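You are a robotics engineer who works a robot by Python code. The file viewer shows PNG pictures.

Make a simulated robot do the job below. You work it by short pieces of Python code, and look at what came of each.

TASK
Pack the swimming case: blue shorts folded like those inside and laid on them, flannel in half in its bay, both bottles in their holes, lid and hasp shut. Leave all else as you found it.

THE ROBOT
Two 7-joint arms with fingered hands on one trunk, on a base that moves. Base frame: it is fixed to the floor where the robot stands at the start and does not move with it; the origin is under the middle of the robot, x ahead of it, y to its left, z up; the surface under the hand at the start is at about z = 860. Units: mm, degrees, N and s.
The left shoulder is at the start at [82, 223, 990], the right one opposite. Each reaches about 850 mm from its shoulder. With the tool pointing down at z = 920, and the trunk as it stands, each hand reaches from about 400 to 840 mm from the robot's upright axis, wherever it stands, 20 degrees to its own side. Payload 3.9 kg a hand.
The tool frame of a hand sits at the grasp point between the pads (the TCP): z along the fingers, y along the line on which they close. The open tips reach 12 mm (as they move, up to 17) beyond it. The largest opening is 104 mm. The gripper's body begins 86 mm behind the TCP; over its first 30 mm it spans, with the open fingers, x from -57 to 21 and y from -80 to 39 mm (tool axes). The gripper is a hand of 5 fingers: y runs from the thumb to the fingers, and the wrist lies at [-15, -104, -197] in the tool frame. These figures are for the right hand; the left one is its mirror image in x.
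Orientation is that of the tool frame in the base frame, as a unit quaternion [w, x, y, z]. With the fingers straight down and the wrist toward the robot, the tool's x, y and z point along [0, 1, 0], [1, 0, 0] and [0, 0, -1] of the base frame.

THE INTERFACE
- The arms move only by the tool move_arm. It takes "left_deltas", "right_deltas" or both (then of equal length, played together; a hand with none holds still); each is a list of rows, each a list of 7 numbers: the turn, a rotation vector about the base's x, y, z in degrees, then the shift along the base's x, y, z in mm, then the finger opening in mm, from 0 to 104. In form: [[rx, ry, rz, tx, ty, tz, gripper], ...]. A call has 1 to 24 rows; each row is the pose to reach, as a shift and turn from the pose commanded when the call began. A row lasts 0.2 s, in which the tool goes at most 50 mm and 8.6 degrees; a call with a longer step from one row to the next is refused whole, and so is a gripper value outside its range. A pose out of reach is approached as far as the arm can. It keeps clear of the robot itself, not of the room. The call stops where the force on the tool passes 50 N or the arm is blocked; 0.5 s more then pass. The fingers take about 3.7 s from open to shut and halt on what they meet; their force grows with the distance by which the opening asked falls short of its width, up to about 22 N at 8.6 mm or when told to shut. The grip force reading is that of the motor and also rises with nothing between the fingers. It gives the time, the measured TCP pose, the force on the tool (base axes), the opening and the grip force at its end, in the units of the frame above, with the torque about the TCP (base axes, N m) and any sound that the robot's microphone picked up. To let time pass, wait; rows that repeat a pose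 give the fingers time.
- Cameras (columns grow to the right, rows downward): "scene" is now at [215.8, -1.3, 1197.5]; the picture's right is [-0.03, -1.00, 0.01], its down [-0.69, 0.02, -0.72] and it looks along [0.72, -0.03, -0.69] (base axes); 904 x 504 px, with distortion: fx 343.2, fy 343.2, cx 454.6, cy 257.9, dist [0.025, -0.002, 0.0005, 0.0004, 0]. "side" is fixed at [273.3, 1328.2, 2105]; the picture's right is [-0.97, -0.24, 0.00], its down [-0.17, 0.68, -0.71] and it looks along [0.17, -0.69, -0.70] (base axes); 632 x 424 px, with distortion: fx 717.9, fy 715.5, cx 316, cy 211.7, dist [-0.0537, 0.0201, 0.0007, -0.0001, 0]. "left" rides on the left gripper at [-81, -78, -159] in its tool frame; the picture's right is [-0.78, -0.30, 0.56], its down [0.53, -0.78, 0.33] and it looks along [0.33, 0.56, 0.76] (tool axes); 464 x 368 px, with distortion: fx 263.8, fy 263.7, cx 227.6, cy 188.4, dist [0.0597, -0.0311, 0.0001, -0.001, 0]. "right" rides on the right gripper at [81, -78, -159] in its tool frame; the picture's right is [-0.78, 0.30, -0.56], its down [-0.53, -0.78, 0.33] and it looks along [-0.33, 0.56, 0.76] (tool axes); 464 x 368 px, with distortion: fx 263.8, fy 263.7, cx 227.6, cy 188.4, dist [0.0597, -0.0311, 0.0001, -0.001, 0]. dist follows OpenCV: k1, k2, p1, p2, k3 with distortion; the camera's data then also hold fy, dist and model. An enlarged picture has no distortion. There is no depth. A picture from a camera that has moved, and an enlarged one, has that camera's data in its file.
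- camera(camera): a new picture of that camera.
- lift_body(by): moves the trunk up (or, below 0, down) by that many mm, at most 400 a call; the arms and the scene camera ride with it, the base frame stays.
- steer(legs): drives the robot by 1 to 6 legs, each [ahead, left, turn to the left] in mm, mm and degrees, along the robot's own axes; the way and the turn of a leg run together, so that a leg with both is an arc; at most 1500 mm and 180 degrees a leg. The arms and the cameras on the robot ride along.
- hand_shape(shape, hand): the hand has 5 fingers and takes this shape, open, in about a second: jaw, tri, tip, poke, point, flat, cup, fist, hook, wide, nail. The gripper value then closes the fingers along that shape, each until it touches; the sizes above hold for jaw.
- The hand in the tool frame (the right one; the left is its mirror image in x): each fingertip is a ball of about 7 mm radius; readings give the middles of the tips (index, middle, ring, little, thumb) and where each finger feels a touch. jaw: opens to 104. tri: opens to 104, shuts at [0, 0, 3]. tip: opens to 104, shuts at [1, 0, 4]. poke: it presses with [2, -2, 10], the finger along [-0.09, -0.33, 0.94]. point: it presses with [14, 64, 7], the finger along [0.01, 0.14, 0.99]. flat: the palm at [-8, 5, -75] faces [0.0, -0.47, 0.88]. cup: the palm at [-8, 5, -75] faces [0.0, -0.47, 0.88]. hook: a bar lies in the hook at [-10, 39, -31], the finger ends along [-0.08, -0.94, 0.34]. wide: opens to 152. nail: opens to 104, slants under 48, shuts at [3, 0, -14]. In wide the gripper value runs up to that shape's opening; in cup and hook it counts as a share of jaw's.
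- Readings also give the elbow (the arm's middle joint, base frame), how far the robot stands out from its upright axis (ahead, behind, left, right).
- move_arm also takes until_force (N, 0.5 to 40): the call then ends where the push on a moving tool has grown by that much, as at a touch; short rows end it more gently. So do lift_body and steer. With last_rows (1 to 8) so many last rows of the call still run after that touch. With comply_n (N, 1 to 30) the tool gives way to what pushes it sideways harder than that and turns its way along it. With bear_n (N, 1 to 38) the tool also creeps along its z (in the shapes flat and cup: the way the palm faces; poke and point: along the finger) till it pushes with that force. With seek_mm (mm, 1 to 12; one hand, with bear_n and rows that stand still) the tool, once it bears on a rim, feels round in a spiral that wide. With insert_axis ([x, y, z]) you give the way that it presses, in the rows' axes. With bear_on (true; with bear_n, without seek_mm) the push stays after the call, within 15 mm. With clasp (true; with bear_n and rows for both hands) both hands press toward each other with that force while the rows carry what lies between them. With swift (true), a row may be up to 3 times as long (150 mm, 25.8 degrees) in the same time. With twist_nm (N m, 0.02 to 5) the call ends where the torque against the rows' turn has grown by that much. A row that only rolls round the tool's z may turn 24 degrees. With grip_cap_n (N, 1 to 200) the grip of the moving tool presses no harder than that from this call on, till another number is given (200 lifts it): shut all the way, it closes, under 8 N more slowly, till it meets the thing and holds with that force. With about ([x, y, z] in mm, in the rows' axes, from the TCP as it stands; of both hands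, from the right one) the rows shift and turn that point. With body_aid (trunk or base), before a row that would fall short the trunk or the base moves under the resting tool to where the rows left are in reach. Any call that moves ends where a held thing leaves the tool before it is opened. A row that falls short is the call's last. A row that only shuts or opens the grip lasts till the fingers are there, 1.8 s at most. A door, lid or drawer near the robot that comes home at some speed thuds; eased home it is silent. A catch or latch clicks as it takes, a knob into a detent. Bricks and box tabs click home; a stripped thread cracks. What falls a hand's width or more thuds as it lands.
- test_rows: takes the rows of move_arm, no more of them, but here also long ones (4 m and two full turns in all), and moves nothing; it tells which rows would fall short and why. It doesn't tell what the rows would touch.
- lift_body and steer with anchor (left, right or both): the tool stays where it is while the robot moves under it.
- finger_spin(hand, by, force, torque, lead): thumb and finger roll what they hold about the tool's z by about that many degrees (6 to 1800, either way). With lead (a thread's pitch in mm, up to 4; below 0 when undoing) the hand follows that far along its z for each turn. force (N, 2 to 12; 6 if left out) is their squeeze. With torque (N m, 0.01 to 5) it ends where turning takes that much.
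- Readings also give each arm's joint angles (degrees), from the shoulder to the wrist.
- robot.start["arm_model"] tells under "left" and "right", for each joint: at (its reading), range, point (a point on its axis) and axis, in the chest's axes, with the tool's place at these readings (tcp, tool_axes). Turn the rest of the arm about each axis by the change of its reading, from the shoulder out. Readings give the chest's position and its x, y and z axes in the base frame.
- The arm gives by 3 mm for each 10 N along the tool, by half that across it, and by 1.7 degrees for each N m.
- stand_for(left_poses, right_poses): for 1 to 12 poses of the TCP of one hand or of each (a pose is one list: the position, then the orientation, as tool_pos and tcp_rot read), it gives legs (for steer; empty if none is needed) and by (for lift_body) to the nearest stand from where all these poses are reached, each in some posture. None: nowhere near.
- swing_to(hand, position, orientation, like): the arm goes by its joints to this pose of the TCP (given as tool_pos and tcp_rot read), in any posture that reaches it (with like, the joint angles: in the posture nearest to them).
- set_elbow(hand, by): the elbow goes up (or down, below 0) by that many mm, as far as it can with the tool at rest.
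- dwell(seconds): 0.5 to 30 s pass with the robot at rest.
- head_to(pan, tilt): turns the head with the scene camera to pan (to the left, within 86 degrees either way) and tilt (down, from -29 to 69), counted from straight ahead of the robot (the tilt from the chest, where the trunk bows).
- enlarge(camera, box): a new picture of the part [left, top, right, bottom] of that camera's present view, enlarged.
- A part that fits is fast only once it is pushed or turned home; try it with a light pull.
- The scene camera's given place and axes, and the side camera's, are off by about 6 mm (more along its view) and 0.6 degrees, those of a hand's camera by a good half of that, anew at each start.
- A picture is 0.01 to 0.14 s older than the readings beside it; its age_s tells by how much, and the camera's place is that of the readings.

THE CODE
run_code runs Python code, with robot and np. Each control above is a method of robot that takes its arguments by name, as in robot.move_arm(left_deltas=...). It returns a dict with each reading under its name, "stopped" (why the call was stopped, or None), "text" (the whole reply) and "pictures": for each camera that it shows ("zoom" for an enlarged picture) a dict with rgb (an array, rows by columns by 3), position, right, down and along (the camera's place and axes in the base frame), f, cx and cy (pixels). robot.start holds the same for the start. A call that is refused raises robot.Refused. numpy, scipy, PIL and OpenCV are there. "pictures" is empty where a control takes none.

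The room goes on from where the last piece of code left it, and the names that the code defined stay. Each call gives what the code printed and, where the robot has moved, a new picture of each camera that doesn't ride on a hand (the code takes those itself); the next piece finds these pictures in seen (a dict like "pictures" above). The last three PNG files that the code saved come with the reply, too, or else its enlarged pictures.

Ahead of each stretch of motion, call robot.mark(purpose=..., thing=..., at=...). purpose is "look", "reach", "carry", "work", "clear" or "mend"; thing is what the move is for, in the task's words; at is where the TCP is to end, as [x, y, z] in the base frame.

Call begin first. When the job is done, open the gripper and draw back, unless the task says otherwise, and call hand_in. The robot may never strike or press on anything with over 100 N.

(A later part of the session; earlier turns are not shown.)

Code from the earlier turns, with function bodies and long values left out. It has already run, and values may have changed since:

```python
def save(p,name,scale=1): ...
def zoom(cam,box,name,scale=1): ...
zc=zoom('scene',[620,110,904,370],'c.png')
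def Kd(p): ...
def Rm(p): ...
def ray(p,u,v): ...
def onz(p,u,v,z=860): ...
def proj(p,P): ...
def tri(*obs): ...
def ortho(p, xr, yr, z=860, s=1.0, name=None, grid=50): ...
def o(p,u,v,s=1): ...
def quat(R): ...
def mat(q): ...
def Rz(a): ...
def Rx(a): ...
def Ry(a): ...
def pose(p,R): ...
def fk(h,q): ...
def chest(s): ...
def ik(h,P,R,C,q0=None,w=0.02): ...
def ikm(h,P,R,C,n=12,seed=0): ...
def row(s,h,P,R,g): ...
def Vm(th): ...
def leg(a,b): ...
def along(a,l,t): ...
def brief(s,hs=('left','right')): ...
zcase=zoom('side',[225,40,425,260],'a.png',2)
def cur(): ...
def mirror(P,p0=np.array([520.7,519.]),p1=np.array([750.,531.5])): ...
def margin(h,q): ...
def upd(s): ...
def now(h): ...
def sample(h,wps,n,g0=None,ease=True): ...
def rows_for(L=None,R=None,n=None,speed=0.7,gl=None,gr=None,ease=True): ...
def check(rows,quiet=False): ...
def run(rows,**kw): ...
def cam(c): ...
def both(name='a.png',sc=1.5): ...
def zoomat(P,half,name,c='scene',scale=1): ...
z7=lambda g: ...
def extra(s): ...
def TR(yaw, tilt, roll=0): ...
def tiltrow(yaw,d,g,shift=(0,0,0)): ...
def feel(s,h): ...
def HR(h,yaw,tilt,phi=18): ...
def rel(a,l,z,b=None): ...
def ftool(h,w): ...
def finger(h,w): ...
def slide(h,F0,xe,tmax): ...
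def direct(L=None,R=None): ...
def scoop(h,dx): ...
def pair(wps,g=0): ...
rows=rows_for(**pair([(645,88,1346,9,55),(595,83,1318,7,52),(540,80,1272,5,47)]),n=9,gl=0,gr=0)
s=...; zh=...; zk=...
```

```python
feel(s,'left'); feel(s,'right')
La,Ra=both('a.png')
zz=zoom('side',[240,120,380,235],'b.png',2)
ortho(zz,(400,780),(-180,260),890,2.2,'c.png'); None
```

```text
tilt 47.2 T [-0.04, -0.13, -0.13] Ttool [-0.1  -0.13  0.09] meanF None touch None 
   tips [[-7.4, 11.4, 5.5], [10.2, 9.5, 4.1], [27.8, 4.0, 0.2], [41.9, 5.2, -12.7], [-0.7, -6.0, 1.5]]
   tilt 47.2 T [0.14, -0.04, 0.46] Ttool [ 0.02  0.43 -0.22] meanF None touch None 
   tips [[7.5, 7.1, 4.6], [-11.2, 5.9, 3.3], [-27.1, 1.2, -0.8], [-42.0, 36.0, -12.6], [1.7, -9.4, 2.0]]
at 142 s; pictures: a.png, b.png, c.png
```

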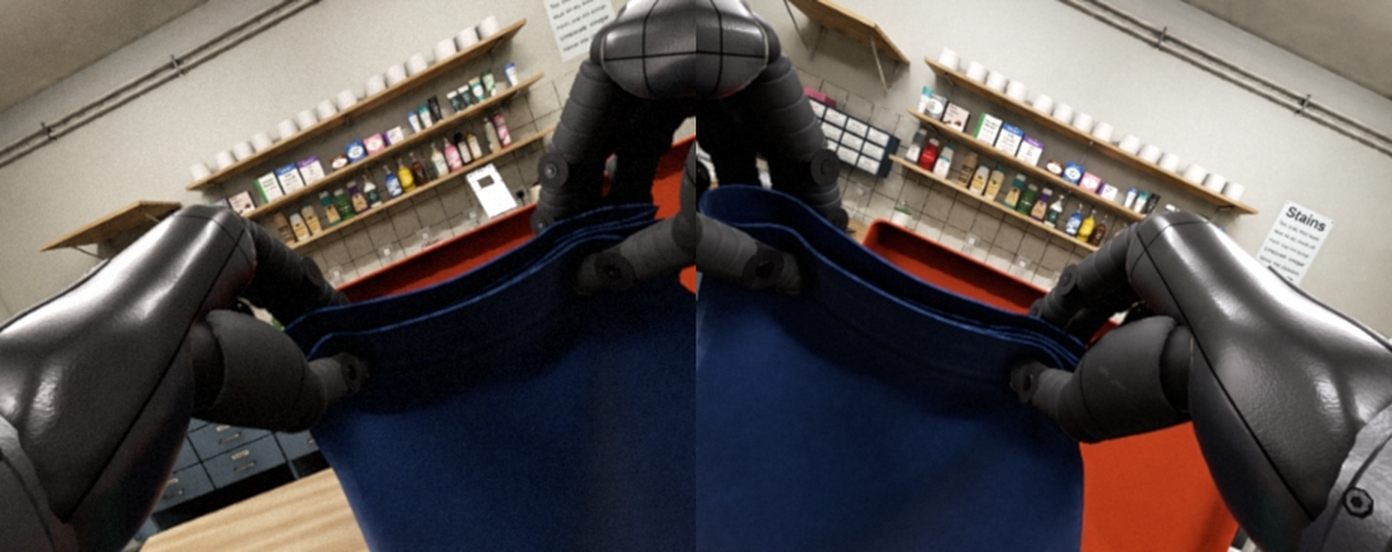

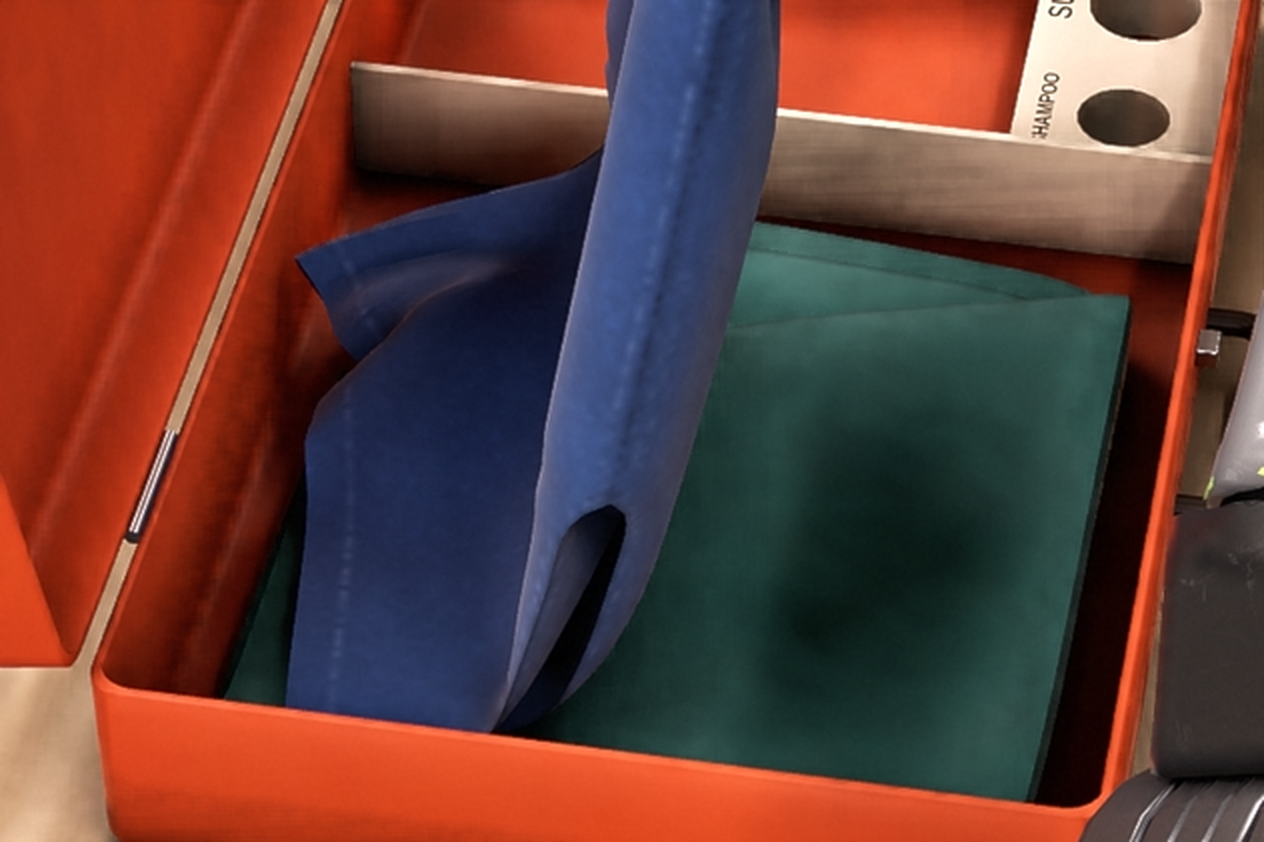

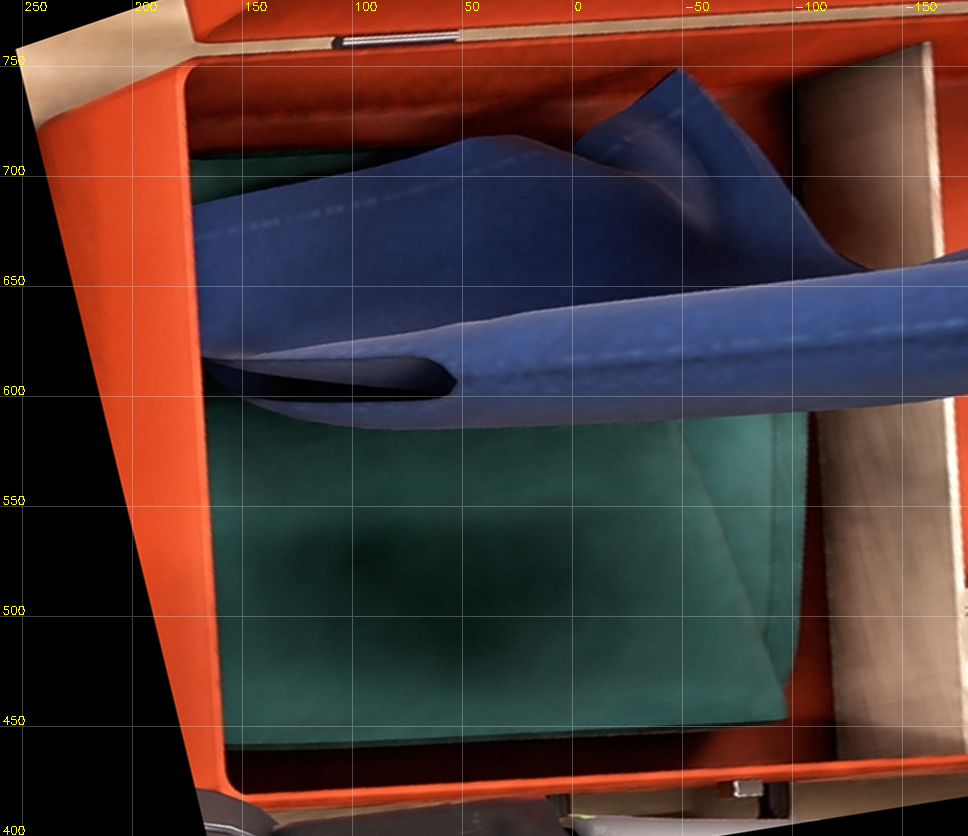

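```python
rows=rows_for(**pair([(510,96,1272,0,42),(478,108,1268,-3,36)]),n=6,gl=0,gr=0)
if check(rows,True):
    s=run(rows)
    zz=zoom('side',[240,120,380,235],'b.png',2); zk=zoom('scene',[290,90,660,350],'a.png',1.3)
    ortho(zz,(400,780),(-180,260),890,2.2,'c.png')
```

```text
t 144.0 stopped None base [21.0, 64.8, 1.3] chest [66.8, 65.8, 998.3]
  left [478.7, 167.9, 1267.8] [0.325, 0.714, 0.611, 0.103] F [-0.4, 0.7, -1.6] w 2.2 g 9.6 q [142.2, 38.4, -56.4, 105.4, 74.8, -89.4, 66.3]
  right [477.4, 49.0, 1267.7] [0.121, 0.647, 0.683, 0.316] F [0.9, -2.5, -1.7] w 2.2 g 9.8 q [152.0, 26.7, -67.7, 102.0, -108.8, 93.8, -99.8]
at 145 s; pictures: scene, side, b.png, a.png, c.png
```

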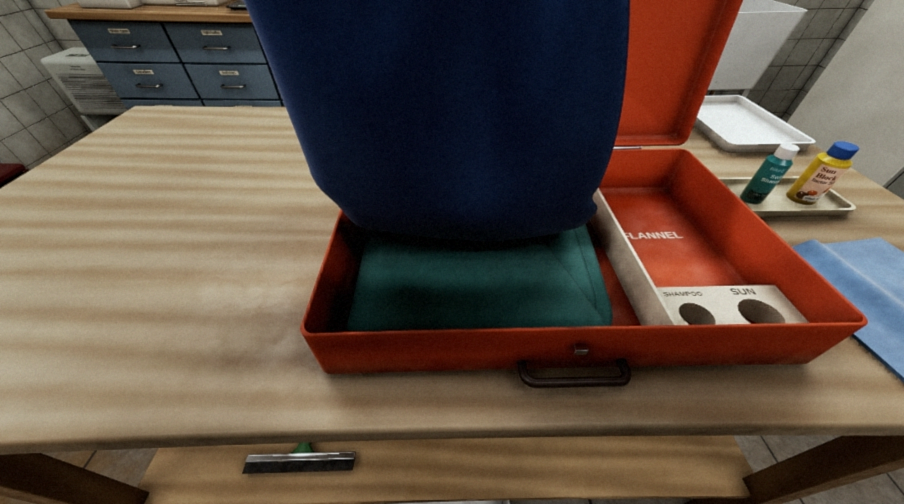

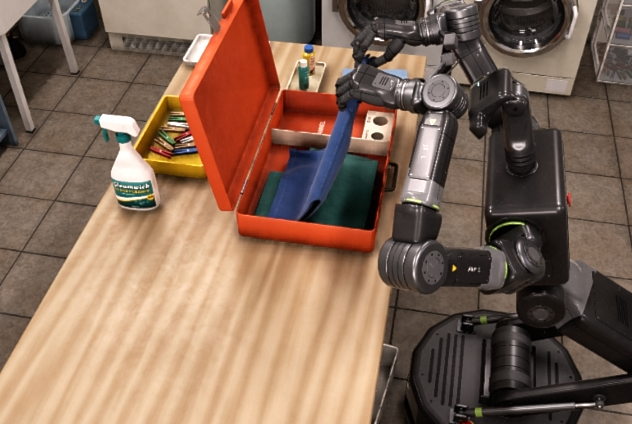

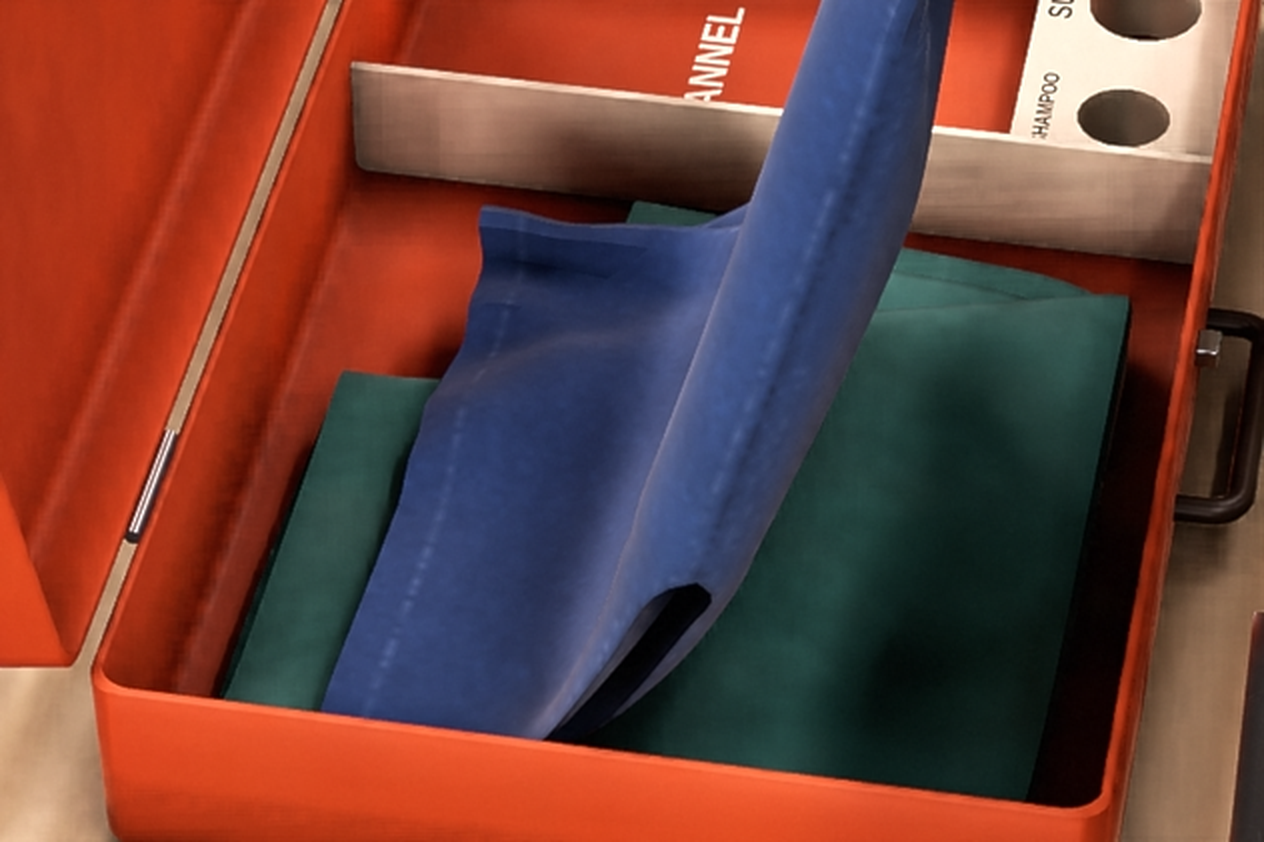

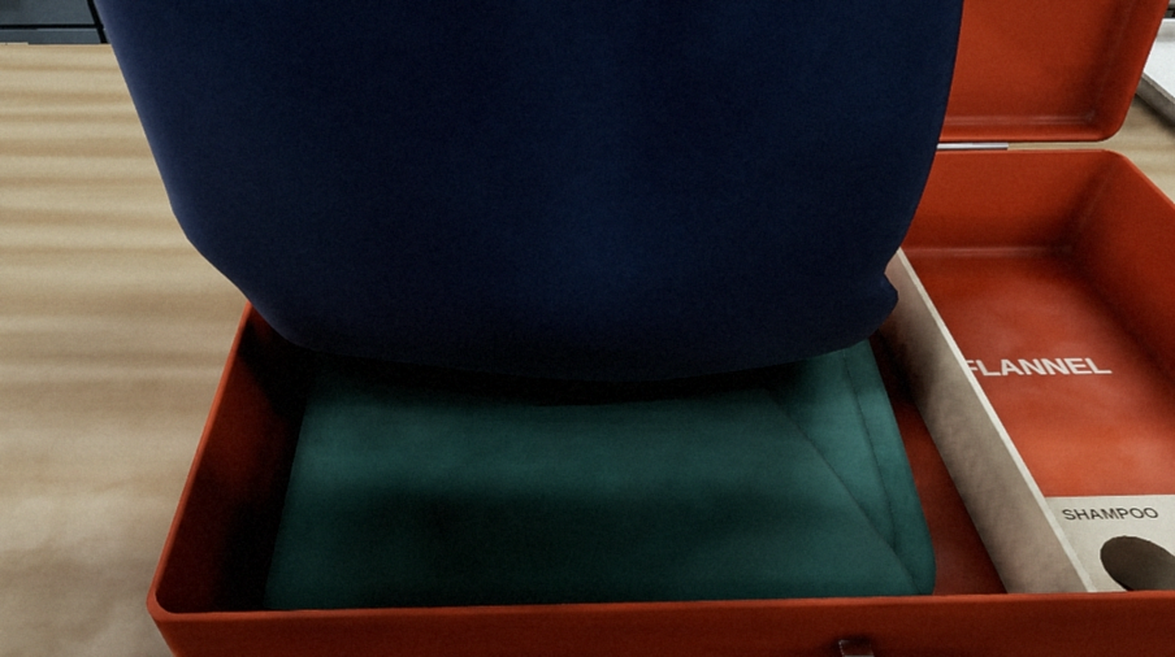

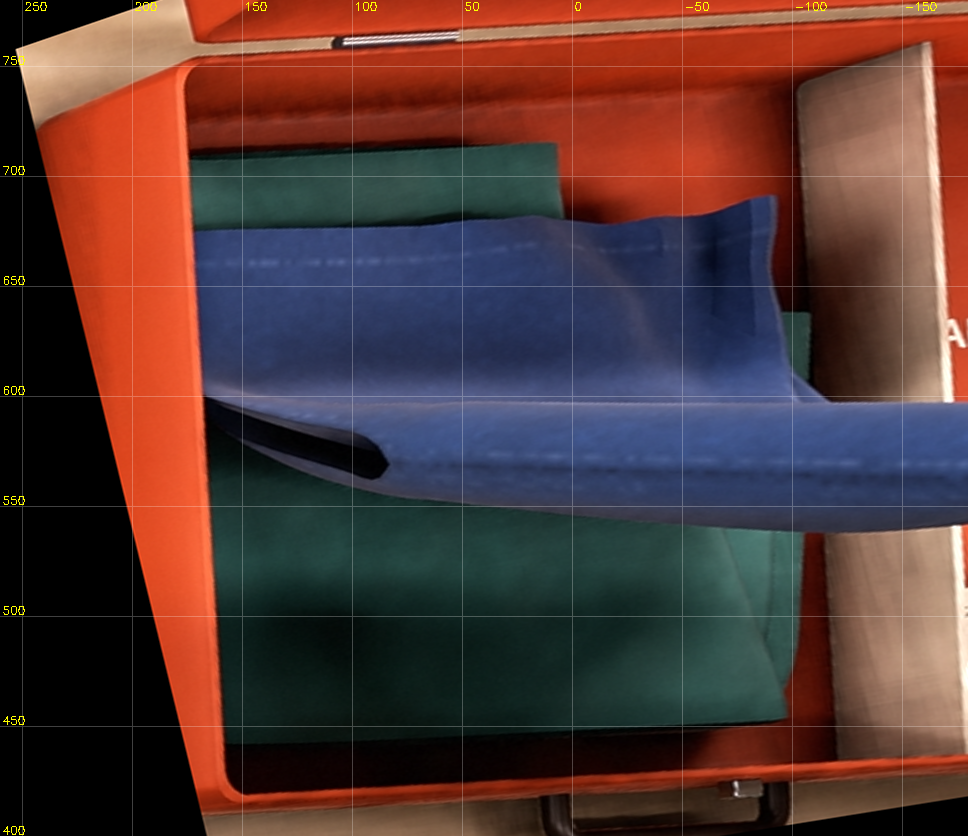

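```python
rows=rows_for(**pair([(446,94,1264,0,30),(434,90,1215,1.5,25),(440,89,1160,1.5,20)]),n=9,gl=0,gr=0)
if check(rows):
    s=run(rows)
    zz=zoom('side',[240,120,380,235],'b.png',2); zk=zoom('scene',[270,120,660,380],'a.png',1.3)
    ortho(zz,(400,780),(-180,260),890,2.2,'c.png')
```

```text
TEST: every row is in reach
left fingertips at the last pose, as now bent (base frame): [[447.0, 141.0, 1161.0], [445.0, 157.0, 1156.0], [441.0, 175.0, 1153.0], [440.0, 192.0, 1160.0], [431.0, 146.0, 1156.0]]
right fingertips at the last pose, as now bent (base frame): [[451.0, 37.0, 1160.0], [452.0, 20.0, 1156.0], [447.0, 4.0, 1153.0], [478.0, -13.0, 1171.0], [435.0, 31.0, 1155.0]]
t 147.2 stopped None base [21.0, 64.9, 1.3] chest [66.6, 65.6, 998.6]
  left [435.2, 148.1, 1159.8] [0.227, 0.698, 0.679, 0.014] F [-0.4, 0.6, -1.2] w 1.5 g 9.6 q [139.7, 37.7, -58.6, 117.6, 84.9, -99.4, 85.2]
  right [443.1, 29.8, 1160.2] [0.007, 0.659, 0.715, 0.233] F [0.2, -2.0, -0.9] w 0.0 g 9.9 q [143.8, 34.8, -64.8, 115.9, -95.4, 94.8, -91.9]
at 148 s; pictures: scene, side, b.png, a.png, c.png
```

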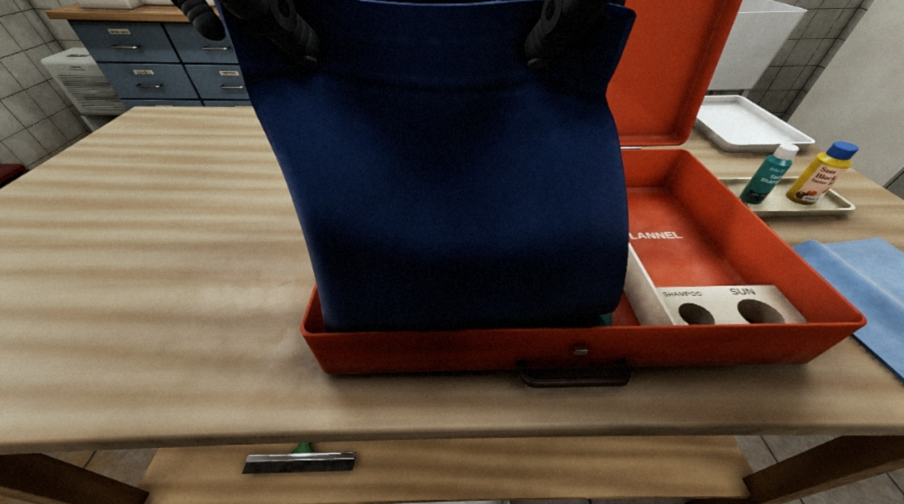

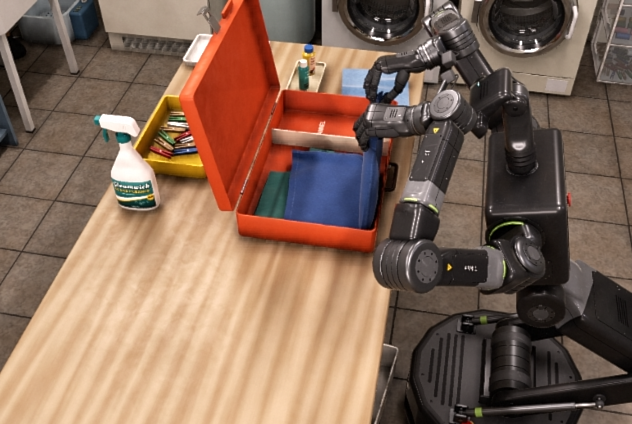

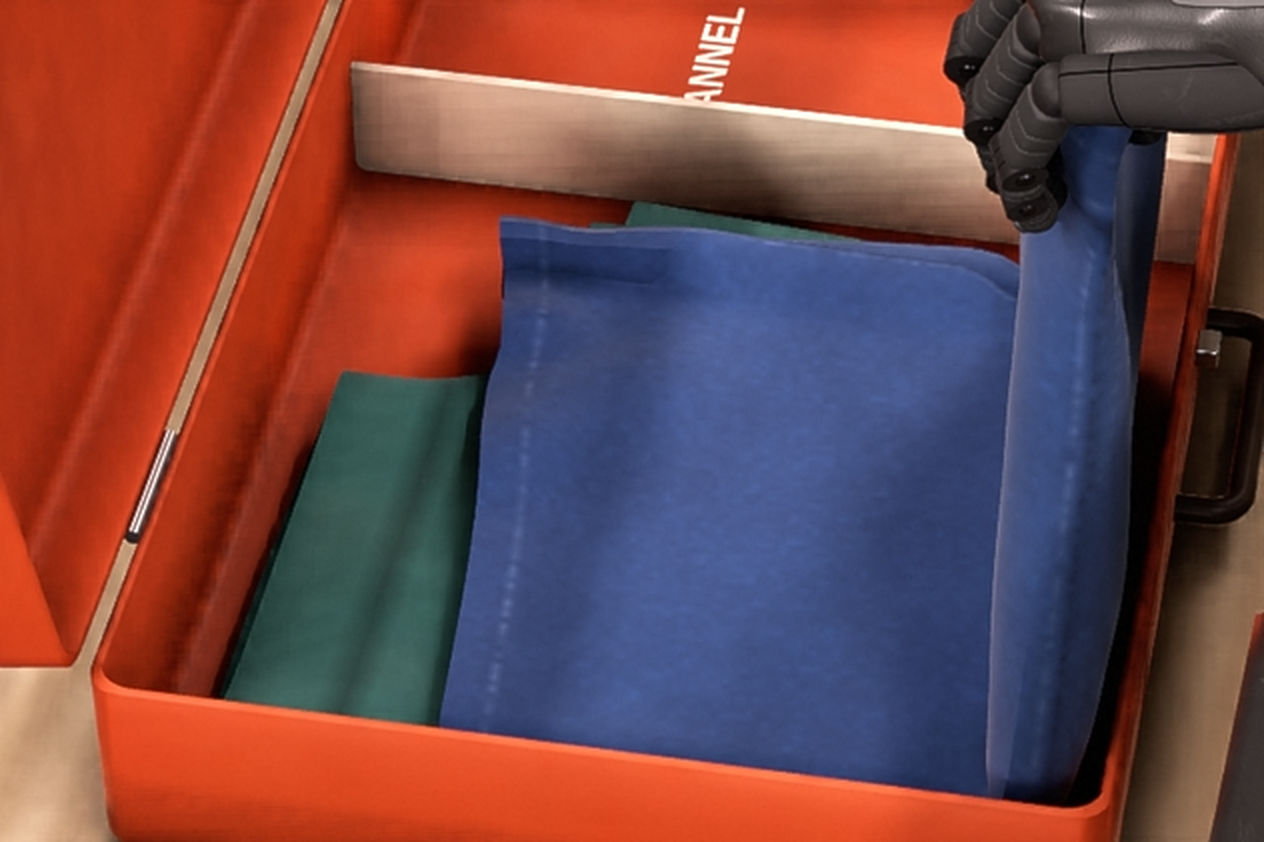

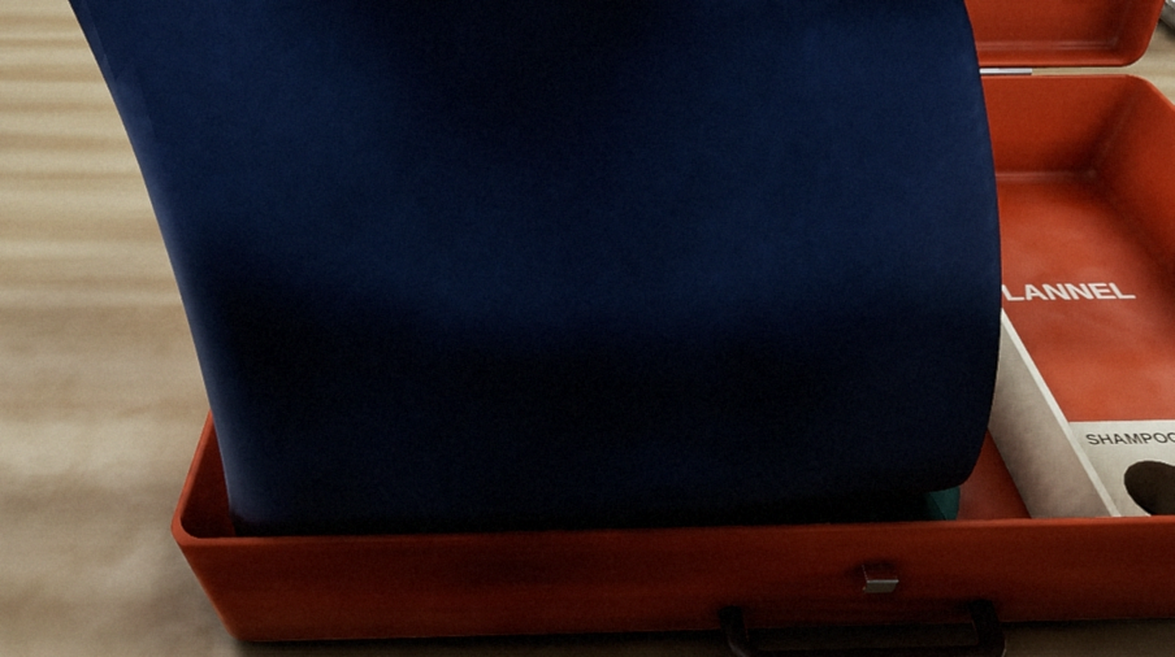

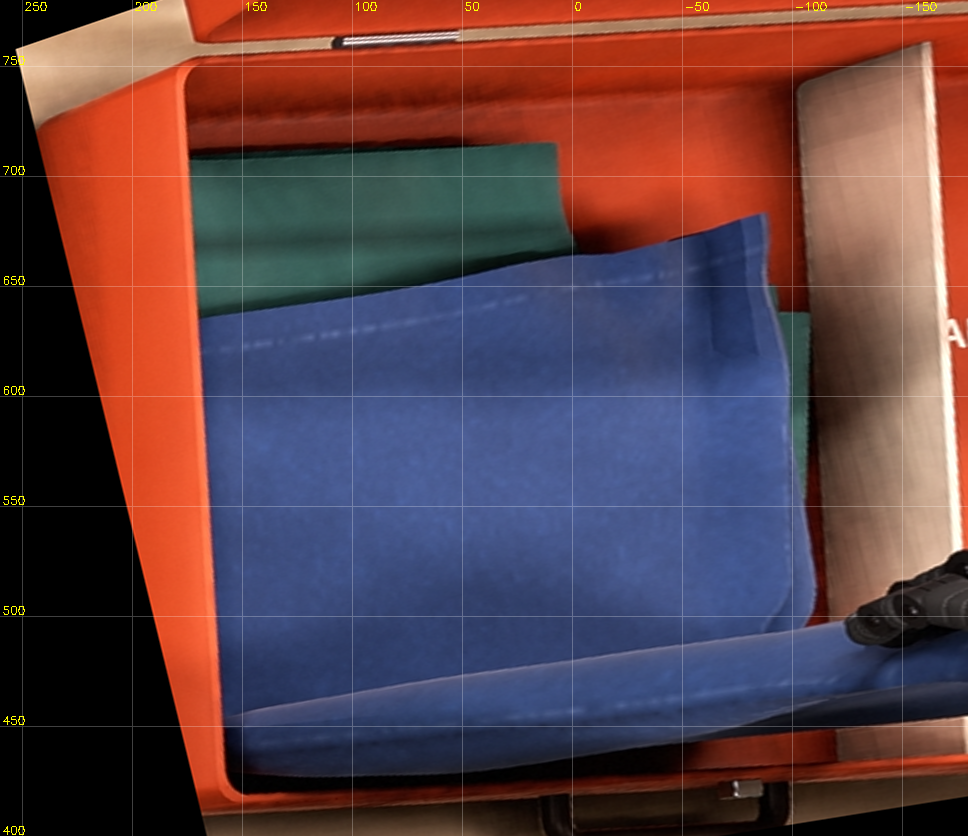

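```python
robot.mark(purpose='mend',thing='blue shorts',at=[440,47,1268])
rows=rows_for(**pair([(442,100,1215,-2,25),(443,107,1266,-4.5,30)]),n=6,gl=0,gr=0)
if check(rows,True):
    s=run(rows)
    zz=zoom('side',[240,120,380,235],'b.png',2); La,Ra=both('a.png')
    ortho(zz,(400,780),(-180,260),890,2.2,'c.png')
```

```text
t 149.4 stopped None base [21.0, 64.9, 1.3] chest [66.6, 65.9, 998.5]
  left [446.1, 166.0, 1266.5] [0.292, 0.729, 0.615, 0.064] F [-0.4, 0.7, -1.3] w 1.9 g 9.5 q [144.7, 37.5, -54.4, 103.7, 82.6, -94.4, 66.9]
  right [441.8, 48.1, 1266.4] [0.085, 0.672, 0.679, 0.282] F [0.6, -2.4, -1.8] w 0.0 g 10.0 q [155.1, 25.2, -65.7, 100.1, -101.0, 99.9, -97.2]
at 150 s; pictures: scene, side, b.png, a.png, c.png
```

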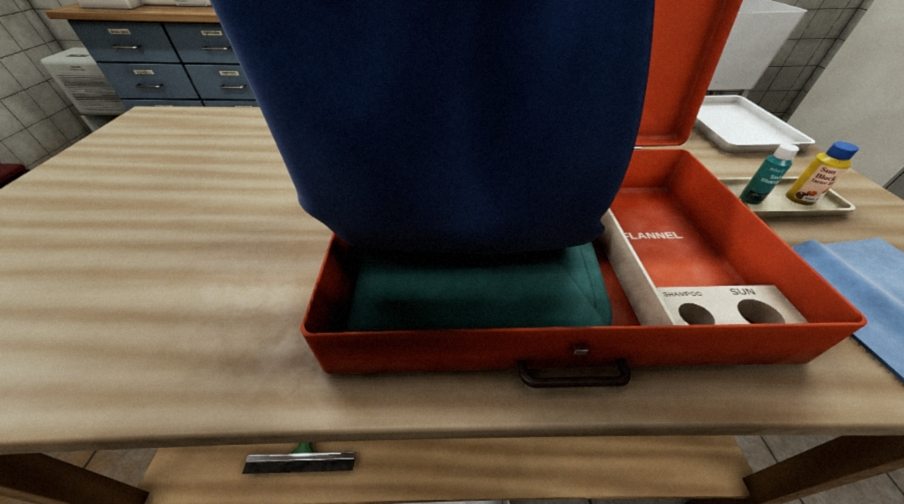

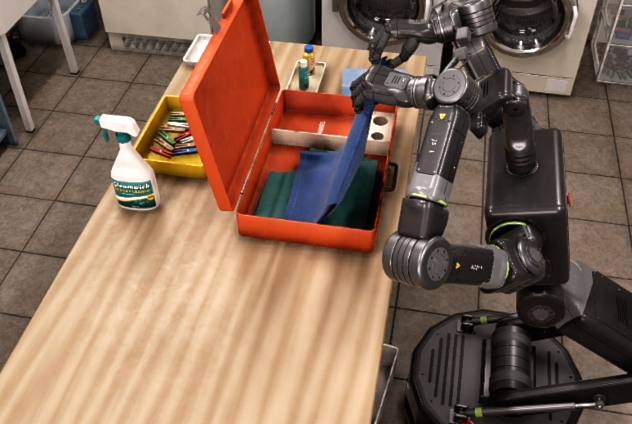

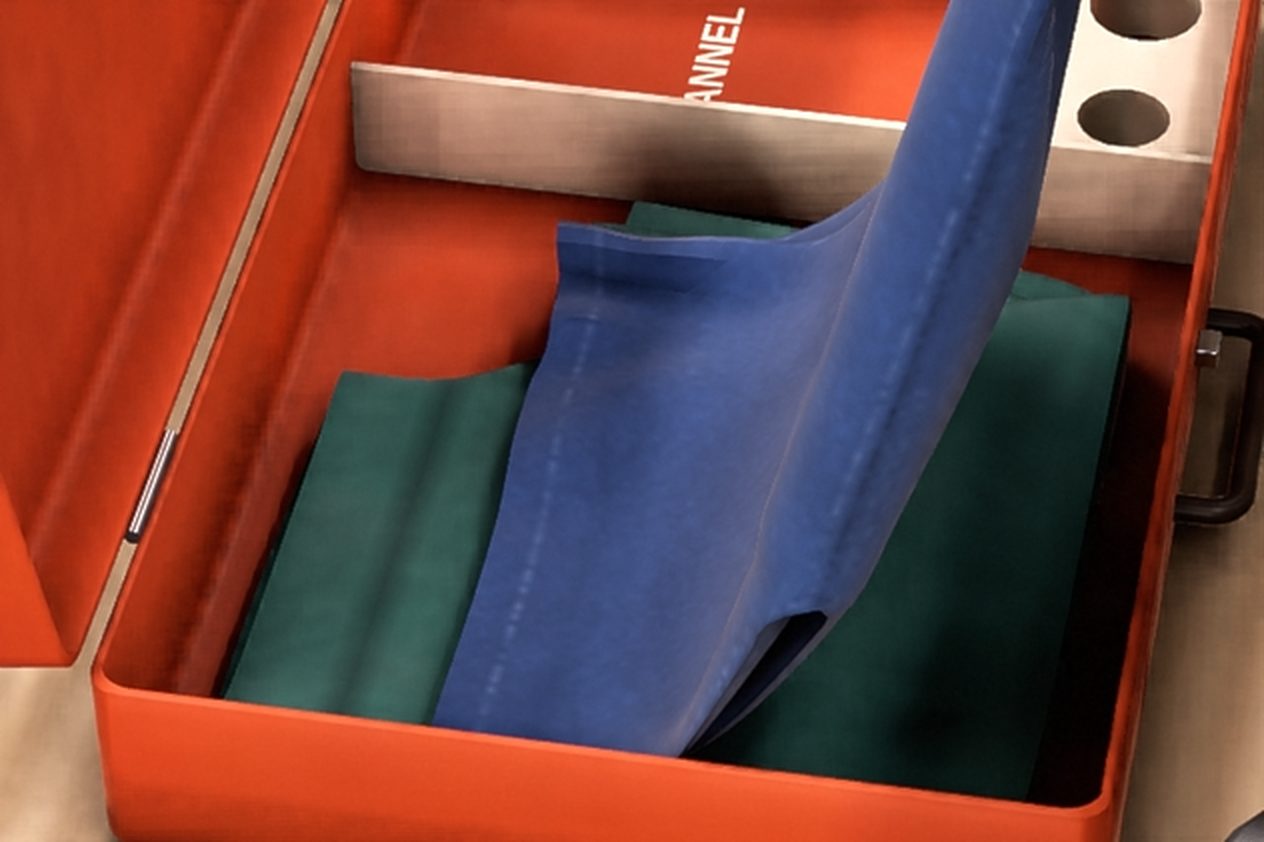

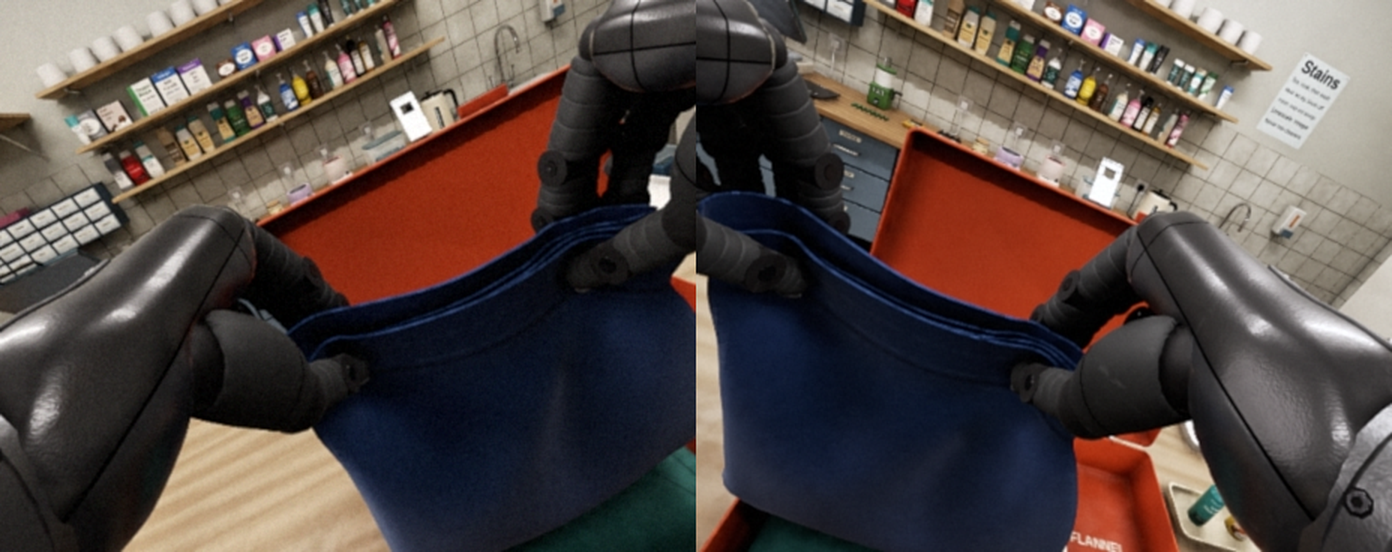

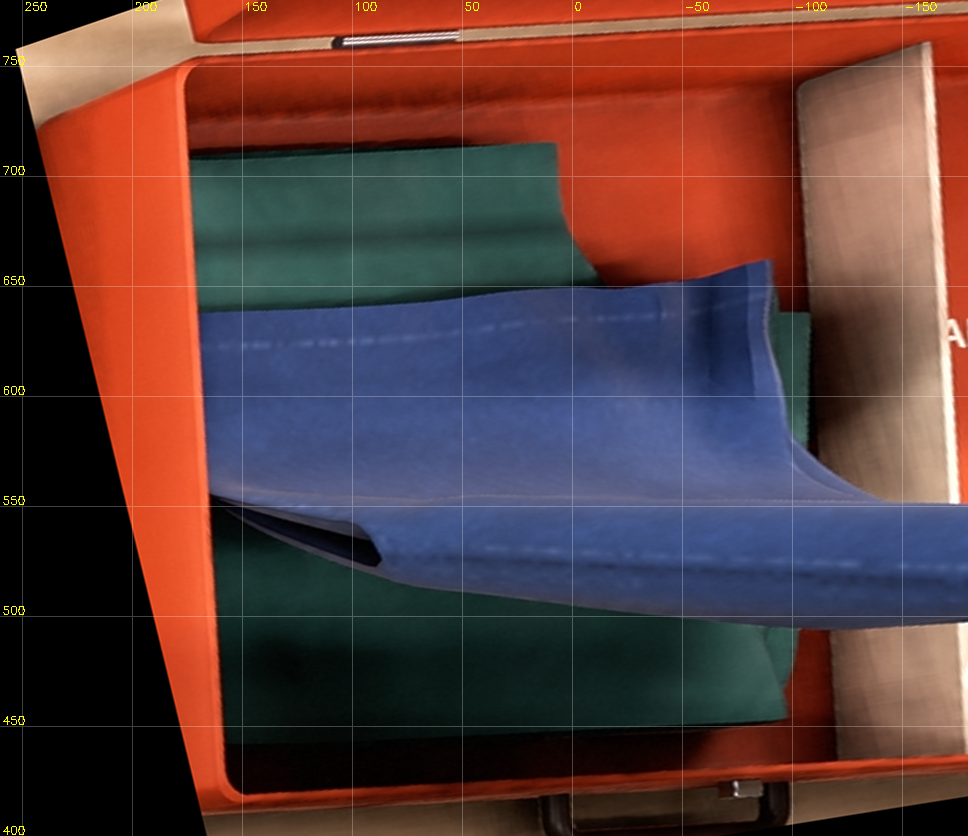

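```python
robot.mark(purpose='work',thing='blue shorts',at=[658,40,950])
rows=rows_for(**pair([(441,103,1215,-3,25),(446,97,1160,-0.5,20),(490,94,1112,1,14),(555,96,1070,1,6)]),n=11,gl=0,gr=0)
if check(rows,True):
    s=run(rows)
    zz=zoom('side',[240,120,400,250],'b.png',2); zk=zoom('scene',[270,120,660,380],'a.png',1.3); La,Ra=both('c.png')
```

```text
t 153.1 stopped None base [21.0, 64.9, 1.3] chest [67.3, 65.7, 999.0]
  left [551.2, 155.0, 1069.7] [0.148, 0.699, 0.697, -0.072] F [-0.1, 0.3, -0.9] w 1.9 g 9.6 q [124.8, 37.3, -66.7, 104.8, 79.9, -89.3, 73.1]
  right [557.2, 36.0, 1069.8] [-0.076, 0.686, 0.709, 0.146] F [0.1, -1.1, -0.4] w 0.0 g 9.7 q [129.1, 32.3, -72.7, 102.3, -99.7, 86.5, -102.1]
at 153 s; pictures: scene, side, b.png, a.png, c.png
```

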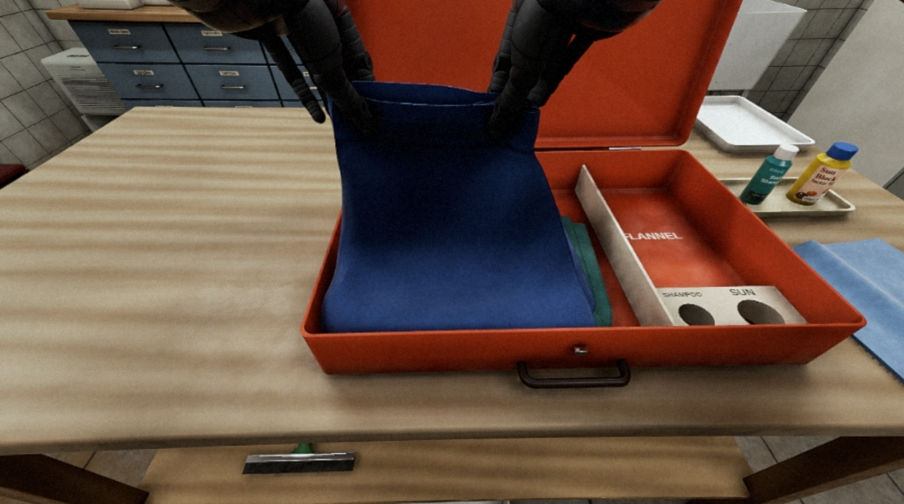

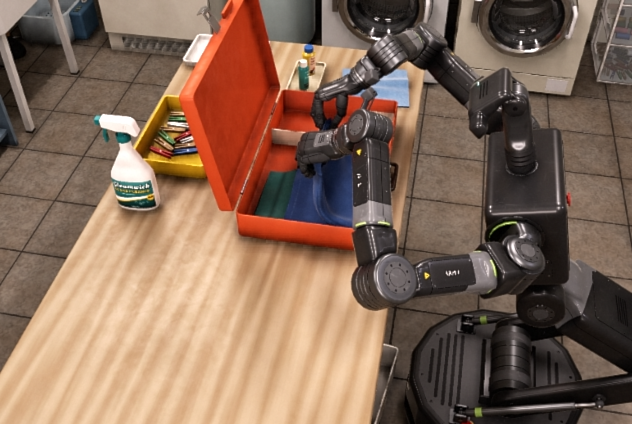

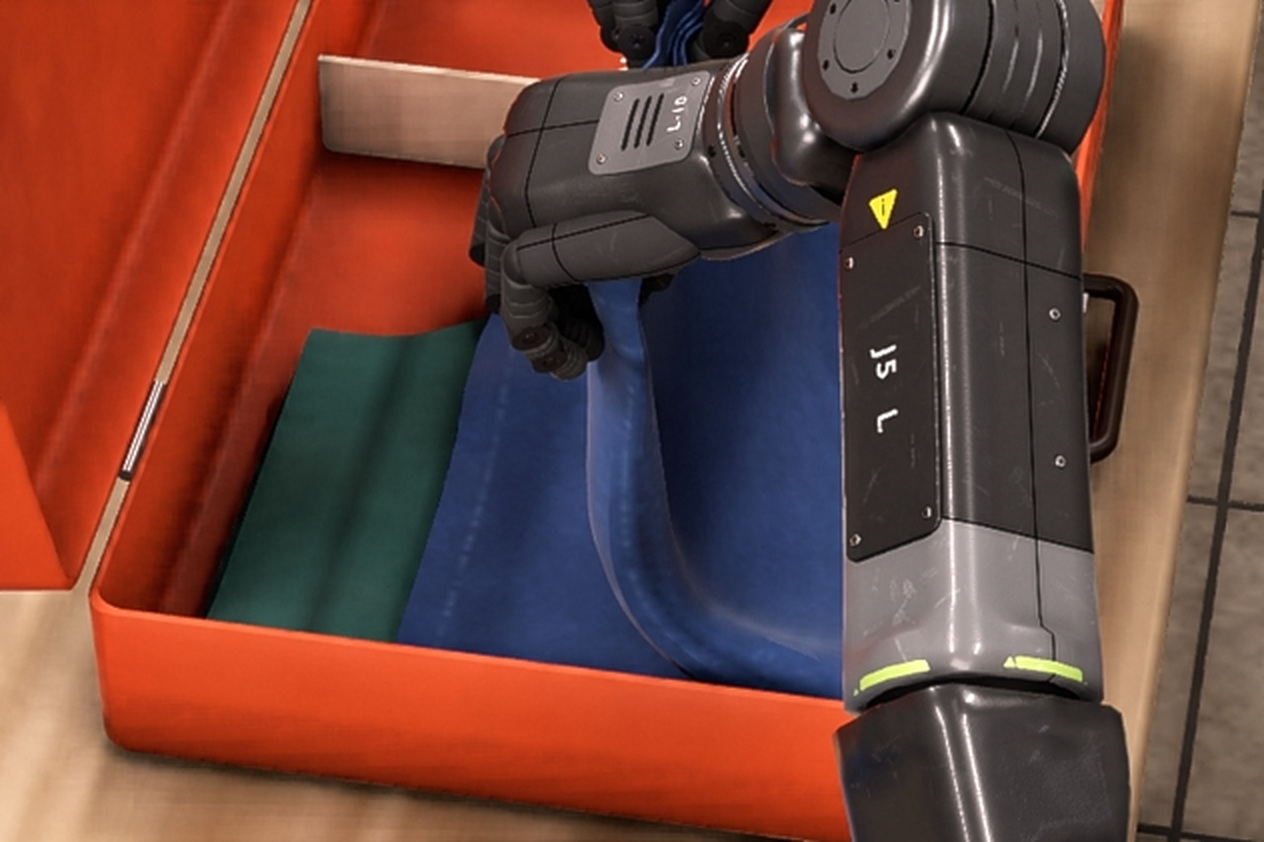

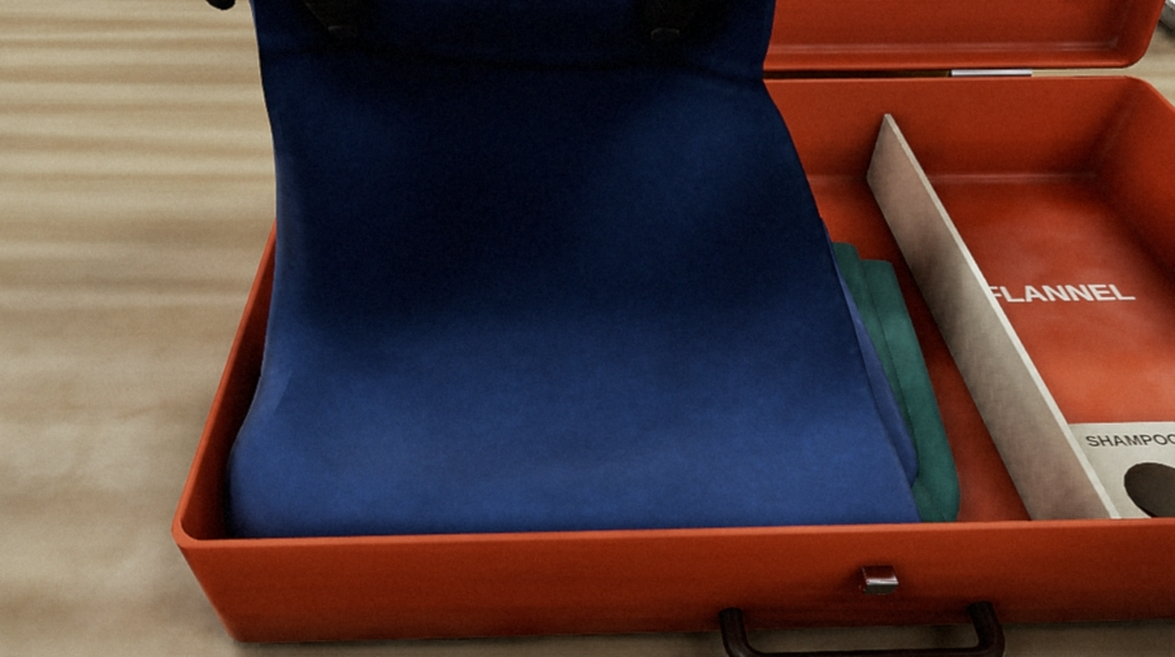

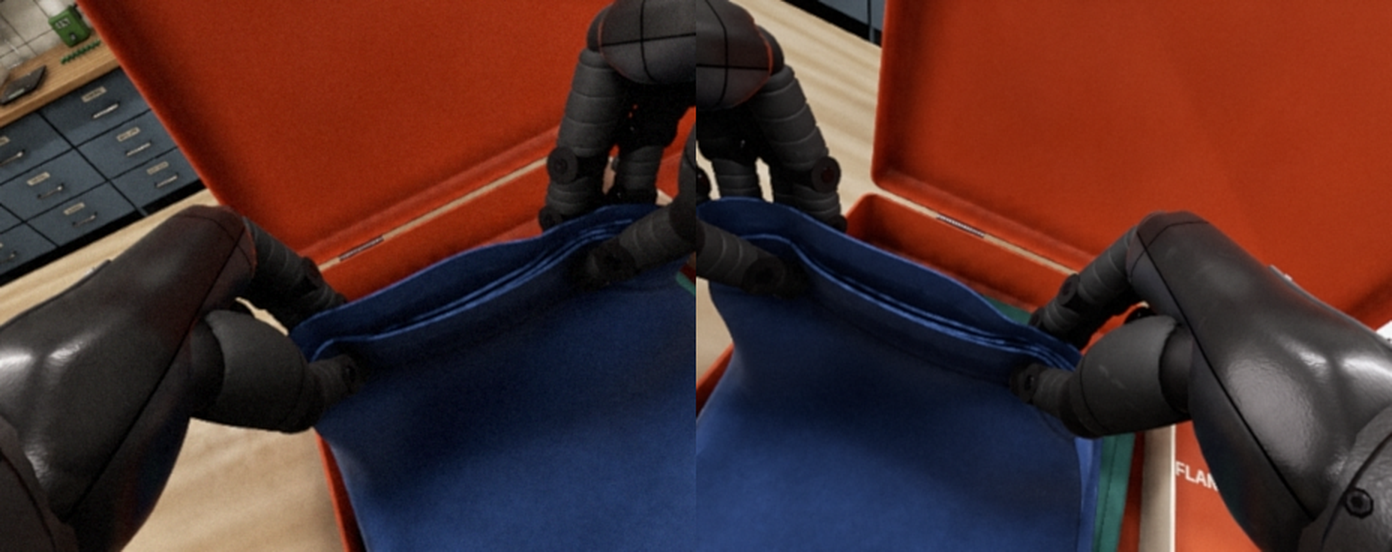

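```python
rows=rows_for(**pair([(605,96,1020,1,-5),(640,96,972,1,-14),(658,96,938,1,-20)]),n=8,gl=0,gr=0)
if check(rows,True):
    s=run(rows)
    zz=zoom('side',[230,120,400,250],'b.png',2); zk=zoom('scene',[270,100,660,380],'a.png',1.3); La,Ra=both('c.png')
```

```text
t 155.8 stopped None base [21.0, 64.9, 1.3] chest [68.5, 65.7, 998.6]
  left [654.6, 155.5, 938.0] [-0.009, 0.661, 0.714, -0.23] F [1.2, -0.3, -1.3] w 1.9 g 9.7 q [113.0, 24.3, -73.5, 69.1, 87.2, -88.0, 54.0]
  right [662.9, 36.4, 938.0] [-0.227, 0.701, 0.676, -0.015] F [-0.5, -0.4, 0.0] w 0.0 g 9.9 q [115.3, 19.6, -77.7, 65.3, -91.1, 85.6, -124.3]
at 156 s; pictures: scene, side, b.png, a.png, c.png
```

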